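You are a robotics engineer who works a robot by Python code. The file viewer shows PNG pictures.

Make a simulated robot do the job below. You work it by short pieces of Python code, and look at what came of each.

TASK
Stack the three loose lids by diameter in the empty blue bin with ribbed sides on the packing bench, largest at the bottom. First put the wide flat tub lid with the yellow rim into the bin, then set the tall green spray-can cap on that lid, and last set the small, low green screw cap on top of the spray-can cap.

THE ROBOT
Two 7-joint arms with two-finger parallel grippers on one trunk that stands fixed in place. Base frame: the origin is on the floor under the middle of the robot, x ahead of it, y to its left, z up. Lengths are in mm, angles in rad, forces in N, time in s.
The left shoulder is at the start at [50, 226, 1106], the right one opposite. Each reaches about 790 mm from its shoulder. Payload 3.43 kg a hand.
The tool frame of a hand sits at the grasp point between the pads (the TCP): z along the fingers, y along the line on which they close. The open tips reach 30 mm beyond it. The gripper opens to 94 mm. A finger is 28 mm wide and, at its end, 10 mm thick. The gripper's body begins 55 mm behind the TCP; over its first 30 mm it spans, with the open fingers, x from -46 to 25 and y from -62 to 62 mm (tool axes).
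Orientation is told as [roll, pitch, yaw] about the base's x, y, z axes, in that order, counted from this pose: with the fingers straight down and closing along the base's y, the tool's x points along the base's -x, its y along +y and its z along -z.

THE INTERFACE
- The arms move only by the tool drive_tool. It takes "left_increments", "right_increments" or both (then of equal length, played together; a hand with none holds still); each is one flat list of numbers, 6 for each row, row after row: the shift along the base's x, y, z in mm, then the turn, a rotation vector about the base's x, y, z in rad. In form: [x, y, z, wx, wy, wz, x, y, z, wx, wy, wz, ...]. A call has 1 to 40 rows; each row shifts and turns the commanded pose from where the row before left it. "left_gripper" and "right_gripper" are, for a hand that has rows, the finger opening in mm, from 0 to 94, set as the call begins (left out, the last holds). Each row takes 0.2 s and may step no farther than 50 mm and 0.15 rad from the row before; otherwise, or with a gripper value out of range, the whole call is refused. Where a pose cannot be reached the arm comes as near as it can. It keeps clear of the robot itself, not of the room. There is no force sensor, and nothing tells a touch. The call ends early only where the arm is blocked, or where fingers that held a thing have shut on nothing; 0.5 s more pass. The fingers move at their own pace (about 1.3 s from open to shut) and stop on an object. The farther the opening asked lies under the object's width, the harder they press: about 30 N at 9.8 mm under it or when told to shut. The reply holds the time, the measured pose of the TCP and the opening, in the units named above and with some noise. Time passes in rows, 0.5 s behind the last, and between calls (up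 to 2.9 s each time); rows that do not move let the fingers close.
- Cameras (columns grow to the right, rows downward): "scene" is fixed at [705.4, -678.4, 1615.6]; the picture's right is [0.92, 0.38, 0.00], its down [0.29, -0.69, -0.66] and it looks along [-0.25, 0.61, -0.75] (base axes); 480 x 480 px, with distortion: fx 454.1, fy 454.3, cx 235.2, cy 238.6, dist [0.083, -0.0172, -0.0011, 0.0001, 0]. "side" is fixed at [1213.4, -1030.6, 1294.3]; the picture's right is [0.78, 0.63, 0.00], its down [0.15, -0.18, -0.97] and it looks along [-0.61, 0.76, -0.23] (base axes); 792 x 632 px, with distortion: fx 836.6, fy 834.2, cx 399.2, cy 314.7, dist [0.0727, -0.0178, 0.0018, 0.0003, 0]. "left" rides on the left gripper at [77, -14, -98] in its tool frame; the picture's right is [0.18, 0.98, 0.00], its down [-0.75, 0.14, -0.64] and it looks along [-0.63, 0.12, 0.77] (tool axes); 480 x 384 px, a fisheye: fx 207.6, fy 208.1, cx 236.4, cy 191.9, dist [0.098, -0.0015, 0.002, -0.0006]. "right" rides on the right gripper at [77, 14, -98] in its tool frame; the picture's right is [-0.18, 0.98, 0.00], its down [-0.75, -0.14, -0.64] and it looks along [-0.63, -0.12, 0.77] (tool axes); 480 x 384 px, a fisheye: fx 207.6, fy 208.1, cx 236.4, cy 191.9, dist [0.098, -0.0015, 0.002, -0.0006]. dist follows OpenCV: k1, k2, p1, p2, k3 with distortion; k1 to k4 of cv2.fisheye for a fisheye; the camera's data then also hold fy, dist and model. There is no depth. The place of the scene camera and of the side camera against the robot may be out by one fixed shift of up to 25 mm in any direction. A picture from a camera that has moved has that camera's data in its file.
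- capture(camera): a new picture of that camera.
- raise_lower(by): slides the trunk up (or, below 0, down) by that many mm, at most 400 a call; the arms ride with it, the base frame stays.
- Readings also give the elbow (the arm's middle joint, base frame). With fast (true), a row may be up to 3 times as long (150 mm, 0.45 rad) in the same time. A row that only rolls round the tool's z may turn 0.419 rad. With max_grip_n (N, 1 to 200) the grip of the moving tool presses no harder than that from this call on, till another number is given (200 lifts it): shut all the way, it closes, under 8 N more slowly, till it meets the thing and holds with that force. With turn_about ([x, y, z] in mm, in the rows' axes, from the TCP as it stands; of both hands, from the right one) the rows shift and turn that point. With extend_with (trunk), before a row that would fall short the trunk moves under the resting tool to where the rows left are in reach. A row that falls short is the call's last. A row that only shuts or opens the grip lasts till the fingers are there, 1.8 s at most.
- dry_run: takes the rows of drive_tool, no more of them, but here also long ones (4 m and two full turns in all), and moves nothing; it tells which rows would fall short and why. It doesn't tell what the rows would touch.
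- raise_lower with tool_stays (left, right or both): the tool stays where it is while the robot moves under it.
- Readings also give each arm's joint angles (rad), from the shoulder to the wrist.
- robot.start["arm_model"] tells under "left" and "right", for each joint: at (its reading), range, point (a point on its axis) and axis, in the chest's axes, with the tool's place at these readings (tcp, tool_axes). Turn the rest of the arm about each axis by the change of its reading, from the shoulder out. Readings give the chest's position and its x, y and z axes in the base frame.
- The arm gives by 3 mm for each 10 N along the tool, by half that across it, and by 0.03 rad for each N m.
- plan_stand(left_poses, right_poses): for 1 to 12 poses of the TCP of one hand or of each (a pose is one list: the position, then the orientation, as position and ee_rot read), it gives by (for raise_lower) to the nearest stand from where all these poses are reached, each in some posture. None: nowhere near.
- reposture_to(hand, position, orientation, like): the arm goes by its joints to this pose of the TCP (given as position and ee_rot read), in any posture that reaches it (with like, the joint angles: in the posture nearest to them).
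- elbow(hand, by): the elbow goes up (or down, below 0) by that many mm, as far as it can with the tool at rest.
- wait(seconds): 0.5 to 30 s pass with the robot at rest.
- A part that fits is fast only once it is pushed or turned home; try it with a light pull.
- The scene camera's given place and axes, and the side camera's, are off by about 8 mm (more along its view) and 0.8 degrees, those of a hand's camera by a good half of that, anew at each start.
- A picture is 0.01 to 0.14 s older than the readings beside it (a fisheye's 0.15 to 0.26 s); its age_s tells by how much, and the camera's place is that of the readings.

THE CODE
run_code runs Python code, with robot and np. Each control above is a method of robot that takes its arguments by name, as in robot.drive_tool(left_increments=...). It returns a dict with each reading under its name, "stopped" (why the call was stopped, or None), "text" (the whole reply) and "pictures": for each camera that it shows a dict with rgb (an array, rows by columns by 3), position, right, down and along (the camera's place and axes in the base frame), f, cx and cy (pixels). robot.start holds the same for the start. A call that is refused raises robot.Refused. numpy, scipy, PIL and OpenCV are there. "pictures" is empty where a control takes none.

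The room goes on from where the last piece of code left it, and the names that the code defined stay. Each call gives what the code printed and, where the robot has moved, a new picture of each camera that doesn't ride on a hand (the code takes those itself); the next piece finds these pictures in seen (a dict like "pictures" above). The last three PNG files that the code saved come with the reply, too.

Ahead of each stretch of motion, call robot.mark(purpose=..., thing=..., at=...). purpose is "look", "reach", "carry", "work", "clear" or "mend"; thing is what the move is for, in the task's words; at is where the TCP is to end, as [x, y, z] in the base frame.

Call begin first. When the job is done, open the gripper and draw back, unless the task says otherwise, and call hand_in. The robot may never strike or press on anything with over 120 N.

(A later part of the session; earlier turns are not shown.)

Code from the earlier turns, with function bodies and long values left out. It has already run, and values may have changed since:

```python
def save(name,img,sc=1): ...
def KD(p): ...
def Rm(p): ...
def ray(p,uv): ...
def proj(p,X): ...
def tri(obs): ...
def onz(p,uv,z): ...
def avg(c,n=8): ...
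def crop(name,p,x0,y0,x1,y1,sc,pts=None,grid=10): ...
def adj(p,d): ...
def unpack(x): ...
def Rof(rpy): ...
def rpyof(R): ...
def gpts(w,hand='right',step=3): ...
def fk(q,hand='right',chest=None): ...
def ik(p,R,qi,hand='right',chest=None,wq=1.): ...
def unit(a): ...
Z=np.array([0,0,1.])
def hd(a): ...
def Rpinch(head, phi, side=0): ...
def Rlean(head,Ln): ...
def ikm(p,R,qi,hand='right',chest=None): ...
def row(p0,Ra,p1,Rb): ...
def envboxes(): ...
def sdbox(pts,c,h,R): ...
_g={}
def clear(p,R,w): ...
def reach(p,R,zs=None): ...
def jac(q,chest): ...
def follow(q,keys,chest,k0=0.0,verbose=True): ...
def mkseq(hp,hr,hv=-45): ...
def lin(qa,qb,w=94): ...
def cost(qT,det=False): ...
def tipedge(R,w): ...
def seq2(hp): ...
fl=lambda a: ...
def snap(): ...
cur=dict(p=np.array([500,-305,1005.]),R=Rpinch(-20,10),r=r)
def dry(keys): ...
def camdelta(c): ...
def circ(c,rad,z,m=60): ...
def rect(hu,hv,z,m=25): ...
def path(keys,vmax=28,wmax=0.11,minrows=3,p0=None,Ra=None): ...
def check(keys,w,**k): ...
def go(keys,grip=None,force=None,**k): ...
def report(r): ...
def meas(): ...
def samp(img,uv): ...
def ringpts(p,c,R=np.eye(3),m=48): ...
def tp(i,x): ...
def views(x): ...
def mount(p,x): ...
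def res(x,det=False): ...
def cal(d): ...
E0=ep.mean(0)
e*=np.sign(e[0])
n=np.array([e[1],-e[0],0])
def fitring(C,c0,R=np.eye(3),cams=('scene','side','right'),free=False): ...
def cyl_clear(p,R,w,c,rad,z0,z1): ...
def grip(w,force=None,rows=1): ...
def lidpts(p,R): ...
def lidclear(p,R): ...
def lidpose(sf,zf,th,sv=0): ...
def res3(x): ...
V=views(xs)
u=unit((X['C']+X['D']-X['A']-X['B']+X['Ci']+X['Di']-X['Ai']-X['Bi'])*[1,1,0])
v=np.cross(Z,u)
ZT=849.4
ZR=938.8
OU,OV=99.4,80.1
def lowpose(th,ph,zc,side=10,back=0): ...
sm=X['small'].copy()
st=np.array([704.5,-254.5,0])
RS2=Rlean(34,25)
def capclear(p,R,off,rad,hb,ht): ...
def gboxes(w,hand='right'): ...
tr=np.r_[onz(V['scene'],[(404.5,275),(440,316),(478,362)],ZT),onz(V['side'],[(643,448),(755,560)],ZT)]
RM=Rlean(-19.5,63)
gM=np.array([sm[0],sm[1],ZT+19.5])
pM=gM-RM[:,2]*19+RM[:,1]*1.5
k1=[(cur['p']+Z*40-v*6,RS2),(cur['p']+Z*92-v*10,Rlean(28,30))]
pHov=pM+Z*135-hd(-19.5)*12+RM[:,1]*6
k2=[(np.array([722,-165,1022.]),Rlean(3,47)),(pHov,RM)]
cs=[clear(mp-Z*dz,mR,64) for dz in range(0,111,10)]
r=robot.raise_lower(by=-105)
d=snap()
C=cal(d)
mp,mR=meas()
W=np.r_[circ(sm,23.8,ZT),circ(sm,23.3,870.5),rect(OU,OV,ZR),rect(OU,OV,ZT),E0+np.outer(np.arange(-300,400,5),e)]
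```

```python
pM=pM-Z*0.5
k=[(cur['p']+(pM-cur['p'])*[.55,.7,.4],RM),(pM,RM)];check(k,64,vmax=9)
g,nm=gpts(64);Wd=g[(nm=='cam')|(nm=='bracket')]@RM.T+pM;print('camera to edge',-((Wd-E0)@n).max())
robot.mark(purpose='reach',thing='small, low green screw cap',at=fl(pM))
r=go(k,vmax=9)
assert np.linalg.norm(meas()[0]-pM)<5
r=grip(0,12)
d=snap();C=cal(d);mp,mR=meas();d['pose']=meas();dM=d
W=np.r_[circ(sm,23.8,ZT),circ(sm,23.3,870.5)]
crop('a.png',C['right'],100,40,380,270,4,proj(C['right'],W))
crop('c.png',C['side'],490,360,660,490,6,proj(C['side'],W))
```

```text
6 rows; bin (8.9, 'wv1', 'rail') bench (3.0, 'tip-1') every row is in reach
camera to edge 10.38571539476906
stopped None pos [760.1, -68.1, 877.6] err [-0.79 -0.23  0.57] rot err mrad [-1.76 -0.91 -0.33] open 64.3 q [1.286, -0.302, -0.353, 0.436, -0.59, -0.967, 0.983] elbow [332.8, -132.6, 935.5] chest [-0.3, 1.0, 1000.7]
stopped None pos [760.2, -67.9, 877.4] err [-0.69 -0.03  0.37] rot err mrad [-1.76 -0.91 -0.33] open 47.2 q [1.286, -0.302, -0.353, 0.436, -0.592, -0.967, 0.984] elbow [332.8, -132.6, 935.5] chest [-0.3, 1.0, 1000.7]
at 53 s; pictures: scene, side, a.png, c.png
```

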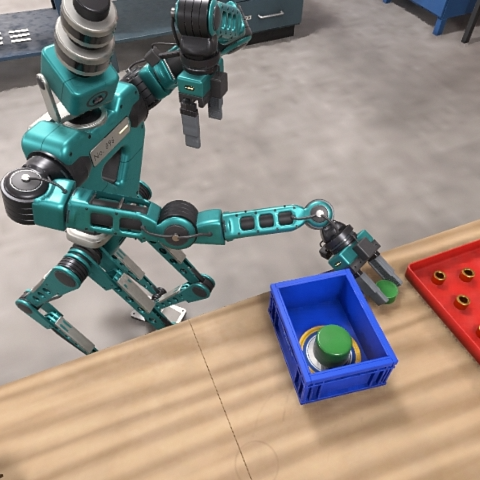

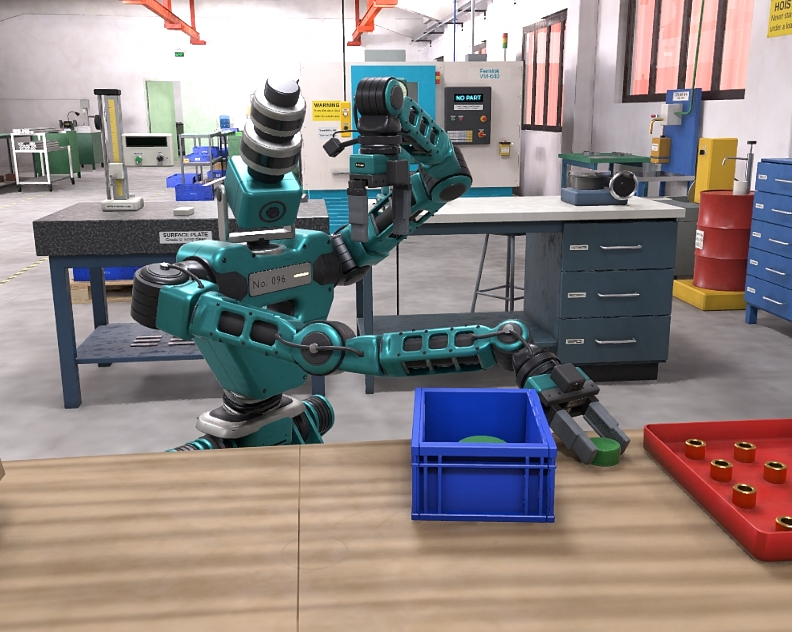

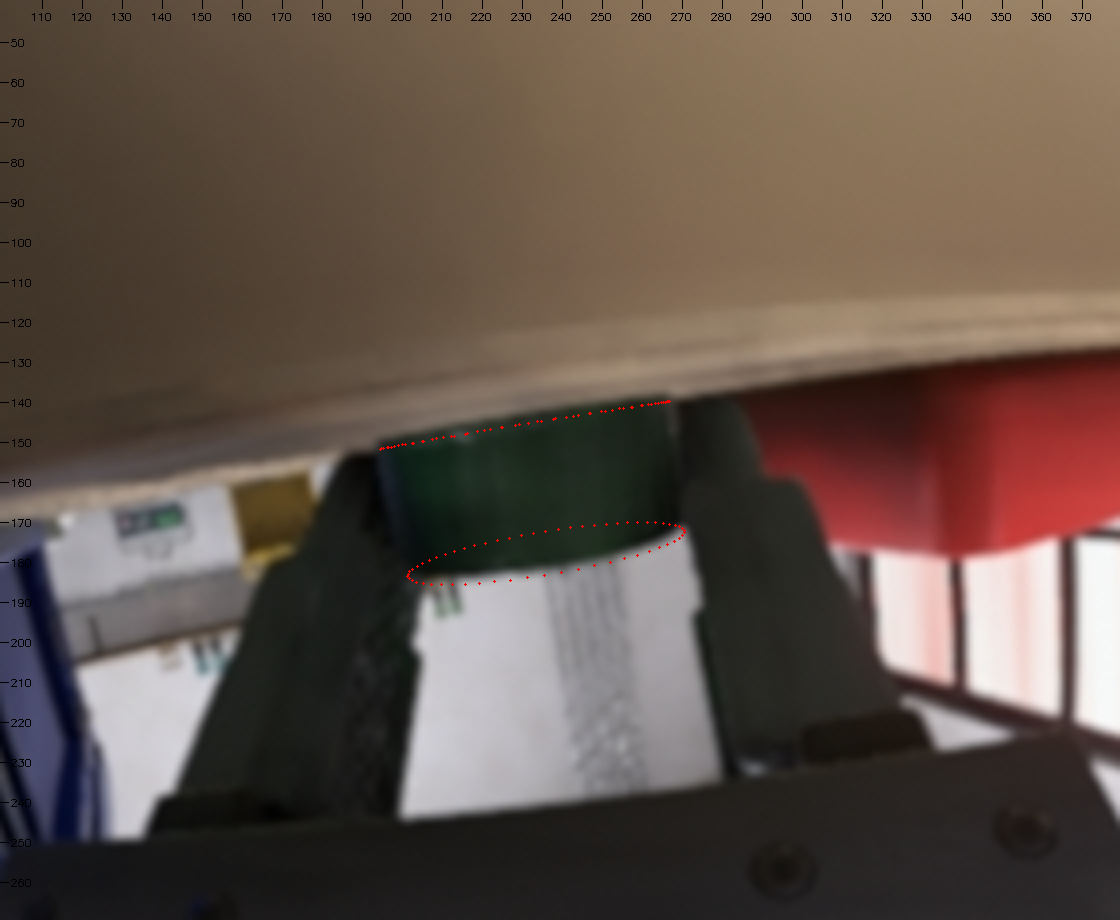

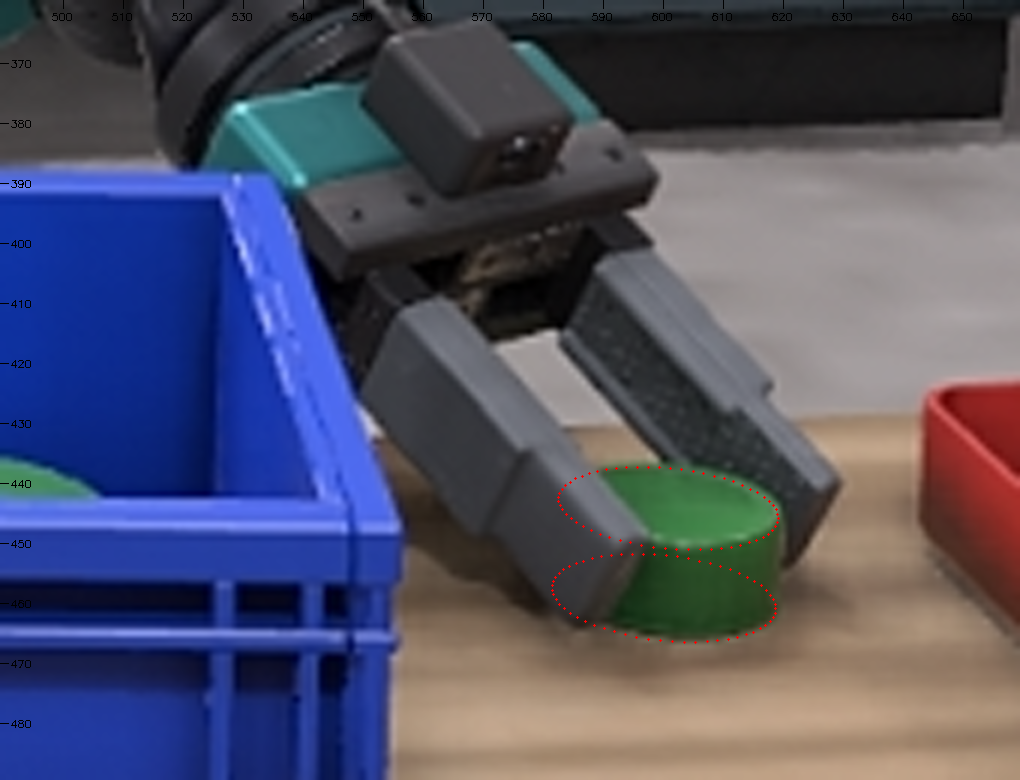

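```python
tc=onz(V['scene'],[(333.6,339.4)],908.5)[0];print(tc)
st2=np.array([tc[0],tc[1],0])
RM2=Rlean(-52,63);pM2=st2+Z*(908.5+19.6)-RM2[:,2]*19.5
print(clear(pM2,RM2,47),clear(pM2,RM2,62),reach(pM2,RM2,1000.7))
k=[(pM+Z*45-hd(-19.5)*6+RM[:,1]*2,RM),(pM+Z*105-hd(-19.5)*14-RM[:,1]*4,RM),(np.array([722,-150,1003.]),Rlean(-38,63)),(pM2+Z*52-u*4+v*8,Rlean(-51,63)),(pM2+Z*22,RM2)]
check(k,47,vmax=24,wmax=.09);pp=path(k,vmax=24,wmax=.09)[0]
print([capclear(p,R,19,24,20,3) for p,R in pp],[clear(p,R,47)[0][0] for p,R in pp],[reach(p,R,1000.7)[0] for p,R in pp])
assert min(capclear(p,R,19,24,20,3) for p,R in pp)>15 and min(clear(p,R,47)[0][0] for p,R in pp)>8.5
robot.mark(purpose='carry',thing='small, low green screw cap',at=fl(pM2))
r=go(k,vmax=24,wmax=.09)
d=snap();C=cal(d);mp,mR=meas();d['pose']=meas()
c=mp+mR[:,2]*19.5
W=np.r_[circ(c,23.5,c[2]+1.6),circ(c,23.8,c[2]-19.6),circ(st2,30,908),rect(OU,OV,ZR)]
crop('a.png',C['right'],60,0,420,270,3,proj(C['right'],W))
crop('b.png',C['scene'],260,240,410,400,6,proj(C['scene'],W))
crop('c.png',C['side'],400,330,570,480,6,proj(C['side'],W))
```

```text
[ 706.51 -253.24  908.5 ]
((8.8, 'wu-1', 'bracket'), (44.2, 'cam')) ((8.8, 'wu-1', 'bracket'), (44.2, 'cam')) (556.7, 1023)
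16 rows; bin (9.5, 'wu-1', 'rail') bench (8.4, 'tip-1') every row is in reach
[62.1, 61.9, 60.6, 58.0, 54.5, 52.1, 43.4, 34.3, 34.8, 35.5, 33.7, 32.0, 36.7, 38.3, 39.0, 38.8] [9.5, 10.7, 14.1, 23.9, 37.3, 44.5, 42.8, 35.5, 37.9, 41.2, 36.9, 33.2, 25.7, 16.2, 13.4, 13.2] [594.1, 592.9, 590.6, 587.2, 584.8, 584.0, 581.8, 578.7, 576.6, 576.4, 574.1, 570.0, 565.8, 561.6, 558.6, 558.0]
stopped None pos [694.0, -239.4, 959.6] err [-1.81  0.15  0.65] rot err mrad [-3.32  0.27  4.11] open 47.2 q [1.216, -0.101, -0.293, 0.908, -0.73, -1.552, 0.958] elbow [341.2, -187.8, 914.0] chest [-0.3, 1.0, 1000.7]
at 56 s; pictures: scene, side, a.png, b.png, c.png
```

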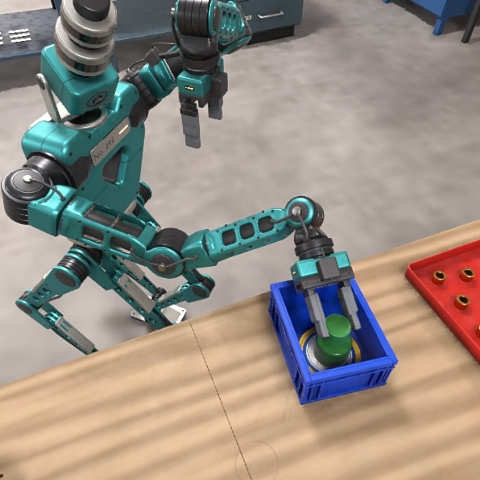

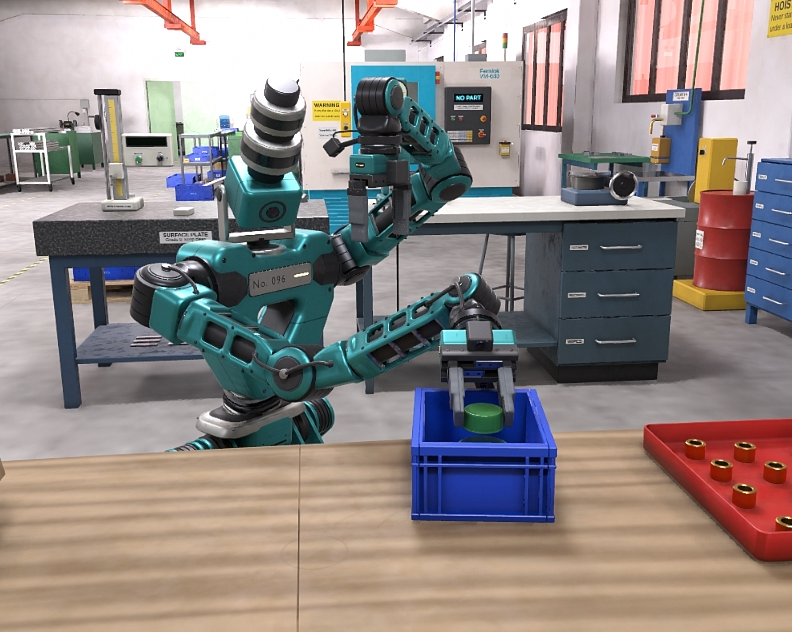

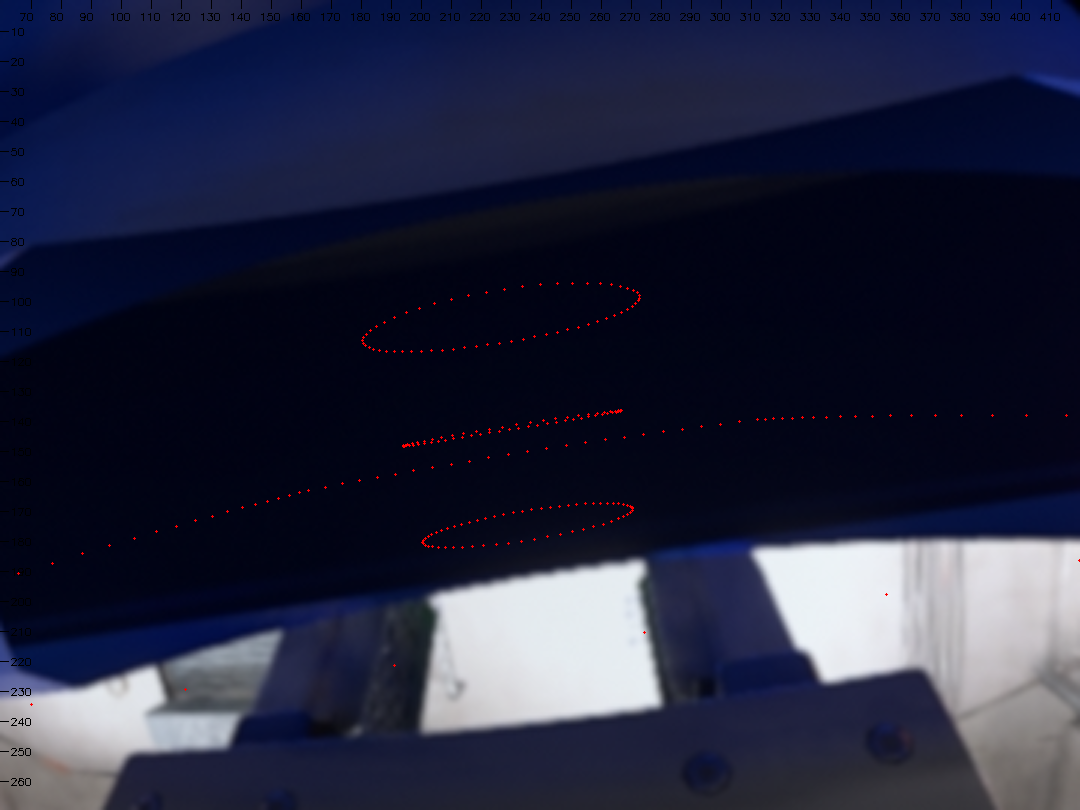

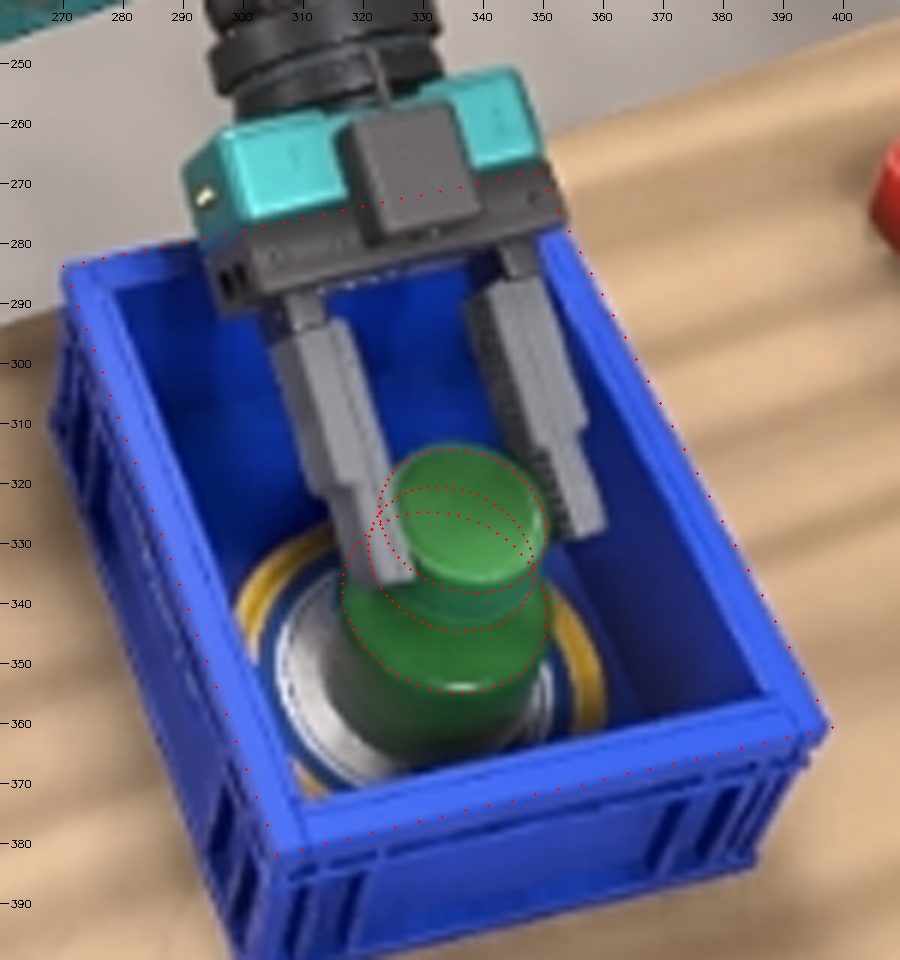

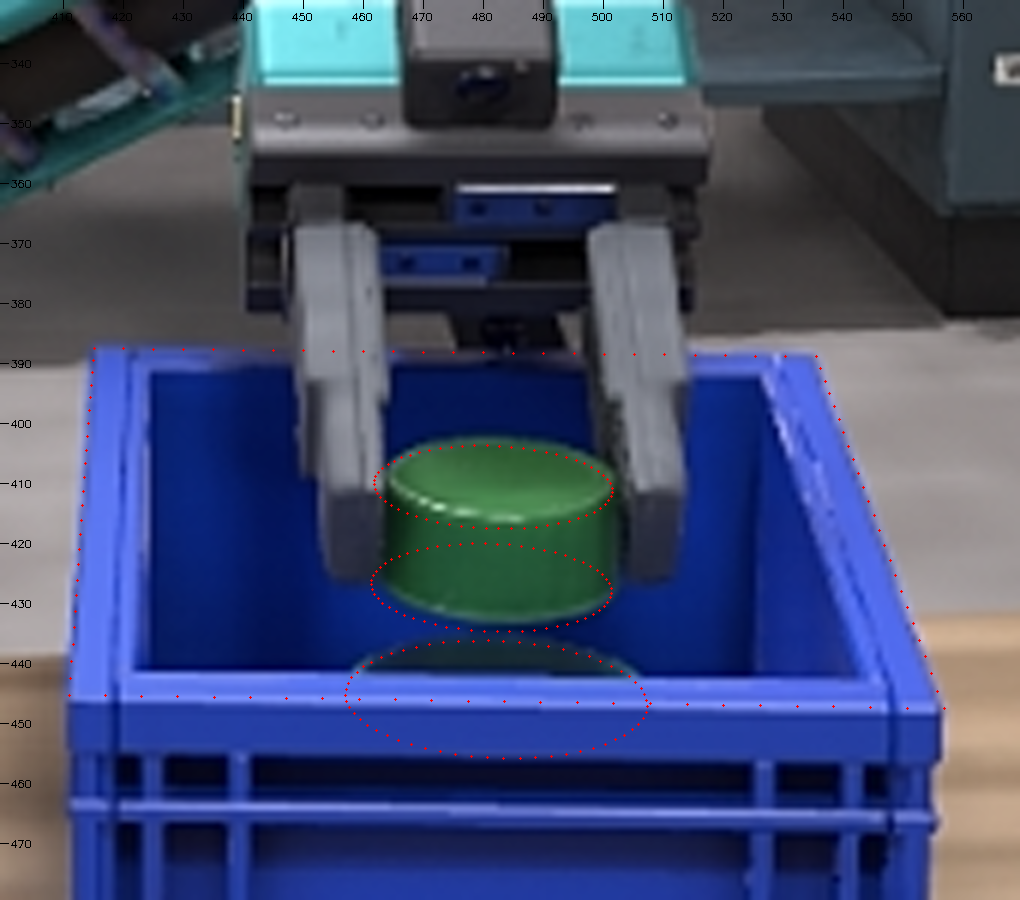

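```python
pM2=pM2-Z*1.0
robot.mark(purpose='carry',thing='small, low green screw cap',at=fl(pM2))
r=go([(pM2,RM2)],vmax=7)
d=snap();C=cal(d);mp,mR=meas();d['pose']=meas()
c=mp+mR[:,2]*19.5
W=np.r_[circ(c,23.5,c[2]+1.6),circ(st2,30,908),rect(OU,OV,ZR)]
crop('b.png',C['scene'],260,240,410,400,6,proj(C['scene'],W))
crop('c.png',C['side'],400,330,570,480,6,proj(C['side'],W))
```

```text
stopped None pos [694.0, -241.4, 937.4] err [-1.81 -1.85  1.45] rot err mrad [-3.54 -1.06  4.9 ] open 47.2 q [1.168, -0.096, -0.298, 0.925, -0.738, -1.531, 0.983] elbow [335.1, -190.4, 900.0] chest [-0.5, 1.0, 1000.7]
at 58 s; pictures: scene, side, b.png, c.png
```

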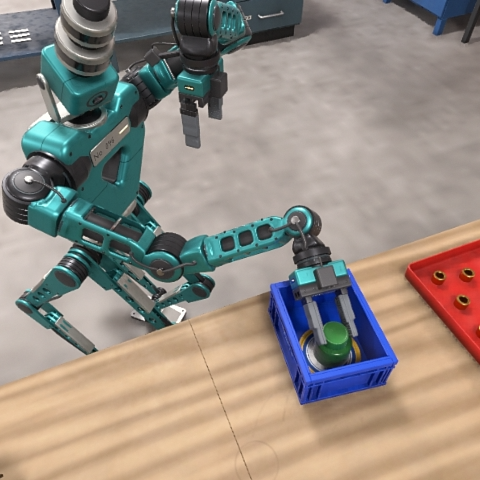

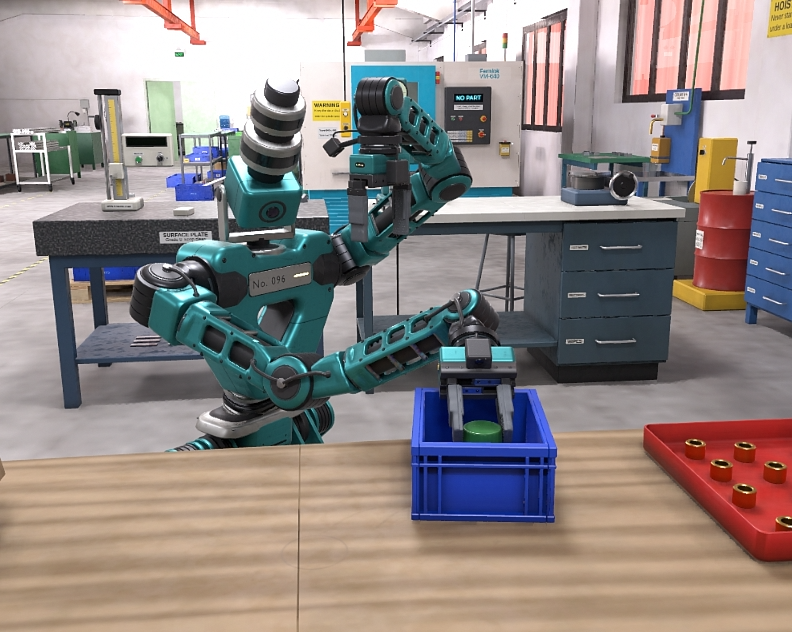

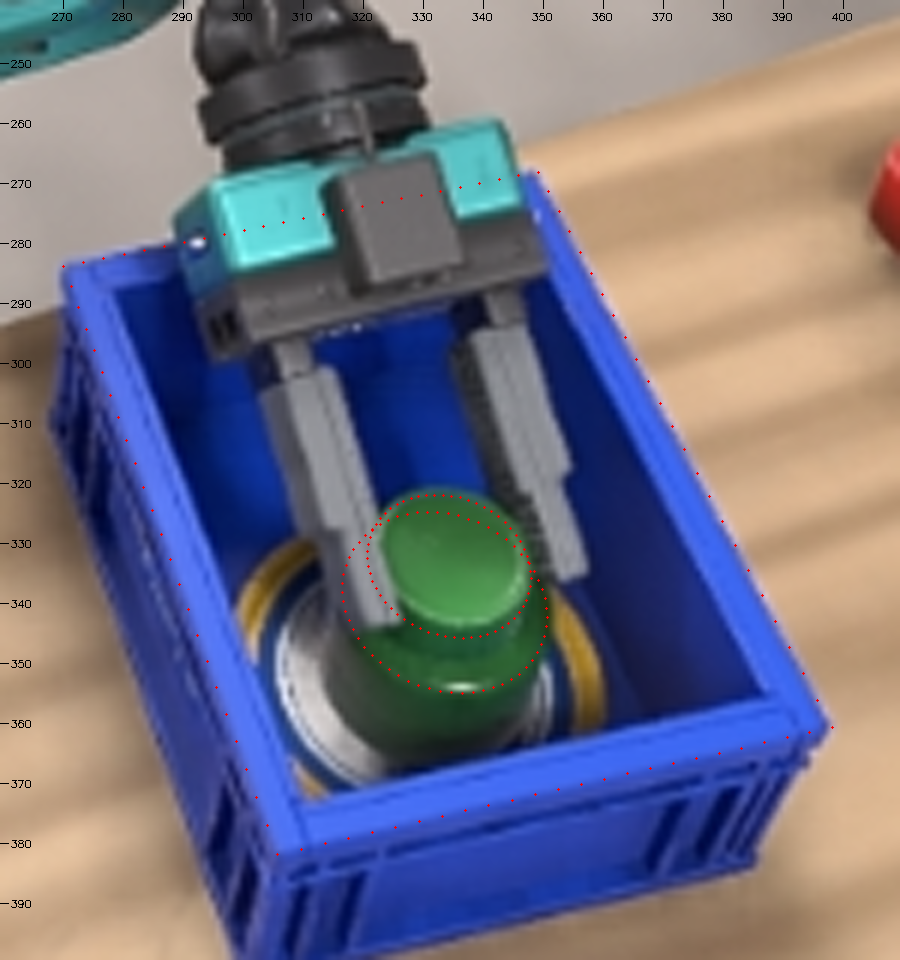

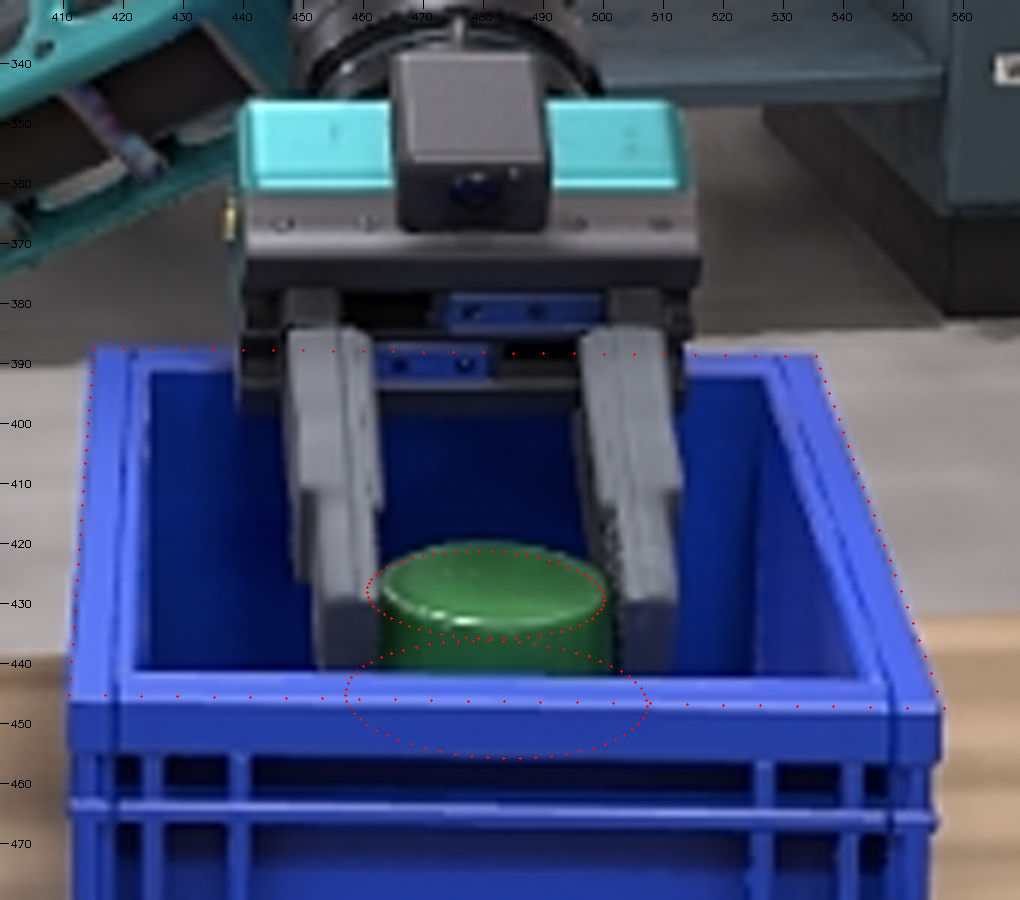

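```python
k=[(cur['p']+Z*35-u*10,RM2),(cur['p']+Z*115-u*65+[-55,-25,0],RM2)]
check(k,72,vmax=22)
robot.mark(purpose='clear',thing='small, low green screw cap',at=fl(k[-1][0]))
r=grip(72)
r=go(k,vmax=22)
d=snap();C=cal(d)
W=np.r_[circ(st2,23.5,930),circ(st2,30,908),circ(st,58.5,862),rect(OU,OV,ZR)]
crop('a.png',C['right'],60,0,420,270,3)
crop('b.png',C['scene'],260,250,410,410,6,proj(C['scene'],W))
crop('c.png',C['side'],400,370,570,530,6,proj(C['side'],W))
```

```text
10 rows; bin (11.6, 'wu-1', 'bracket') bench (48.2, 'cam') every row is in reach
stopped None pos [694.8, -239.3, 936.0] err [-1.01  0.25  0.05] rot err mrad [-3.54 -1.06  4.9 ] open 72.1 q [1.166, -0.096, -0.298, 0.925, -0.738, -1.531, 0.984] elbow [334.8, -189.2, 901.5] chest [-0.3, 1.0, 1000.7]
stopped None pos [602.4, -211.9, 1052.7] err [0.02 0.23 1.75] rot err mrad [-3.54 -1.06  4.9 ] open 72.1 q [1.208, -0.119, -0.342, 1.361, -0.771, -1.918, 0.686] elbow [337.3, -182.8, 913.7] chest [-0.3, 1.0, 1001.2]
at 61 s; pictures: scene, side, a.png, b.png, c.png
```

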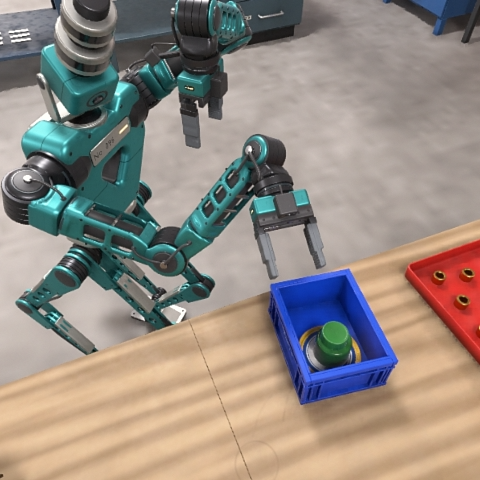

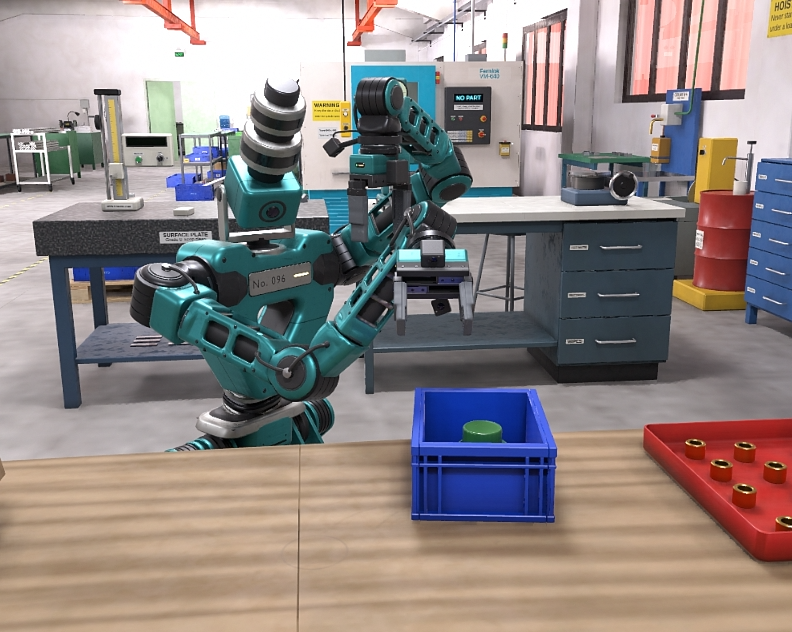

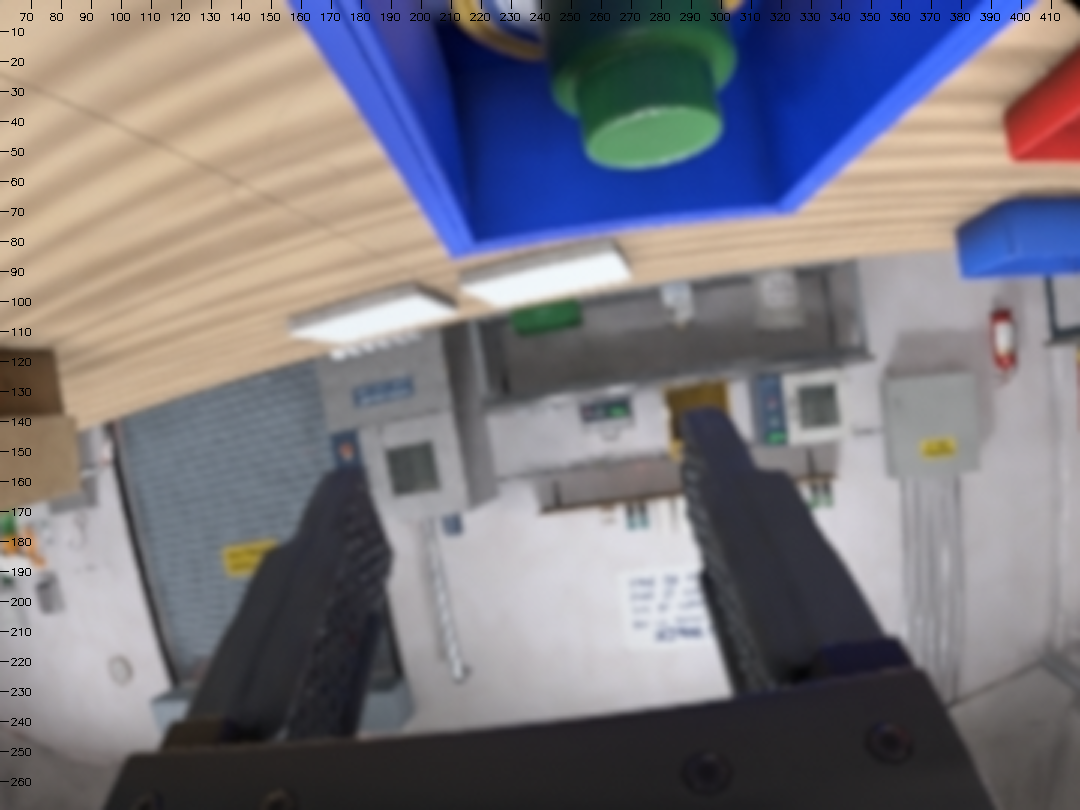

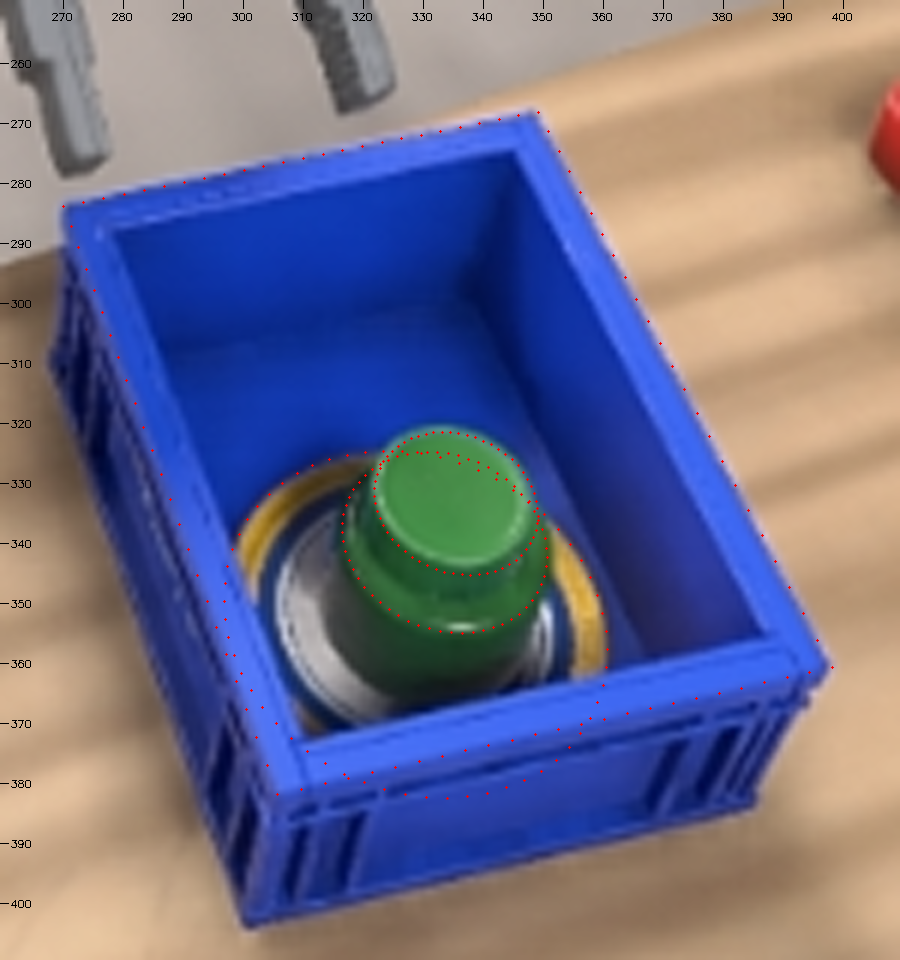

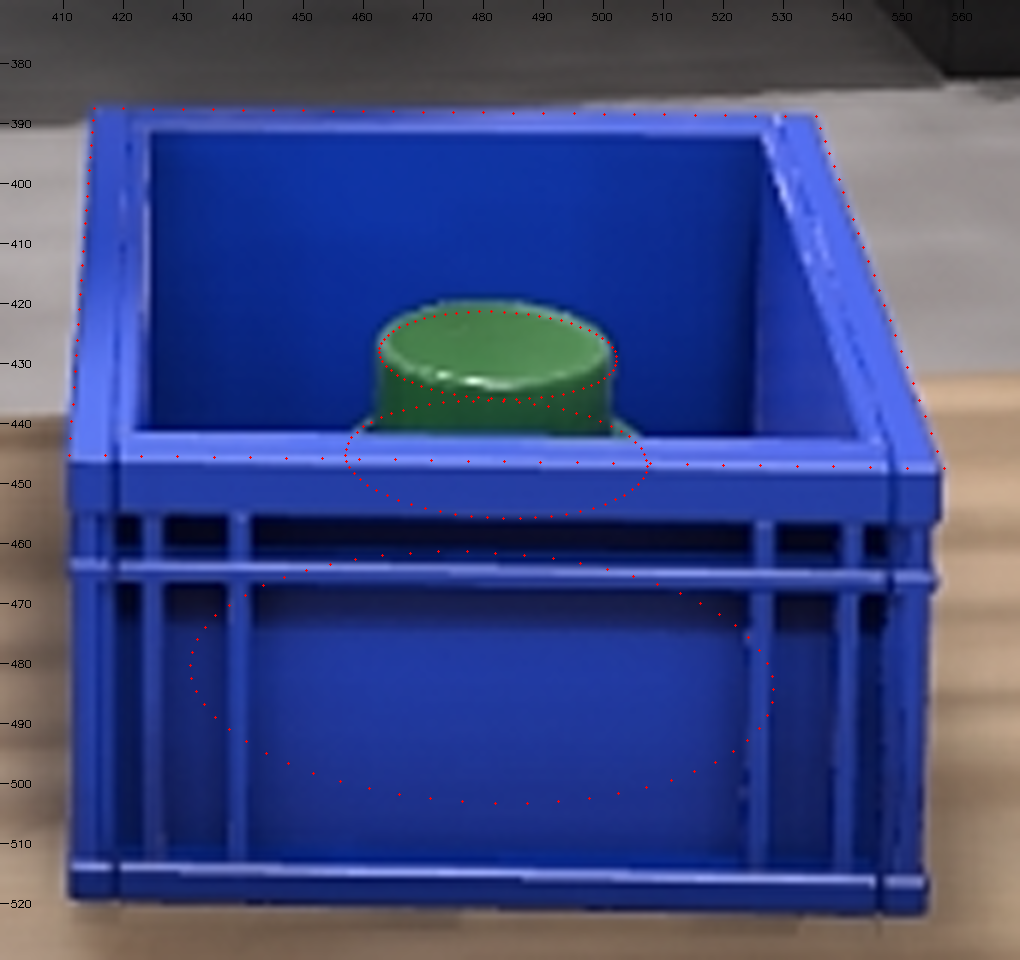

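Request:
hand_in()

```text
Handed in.
```

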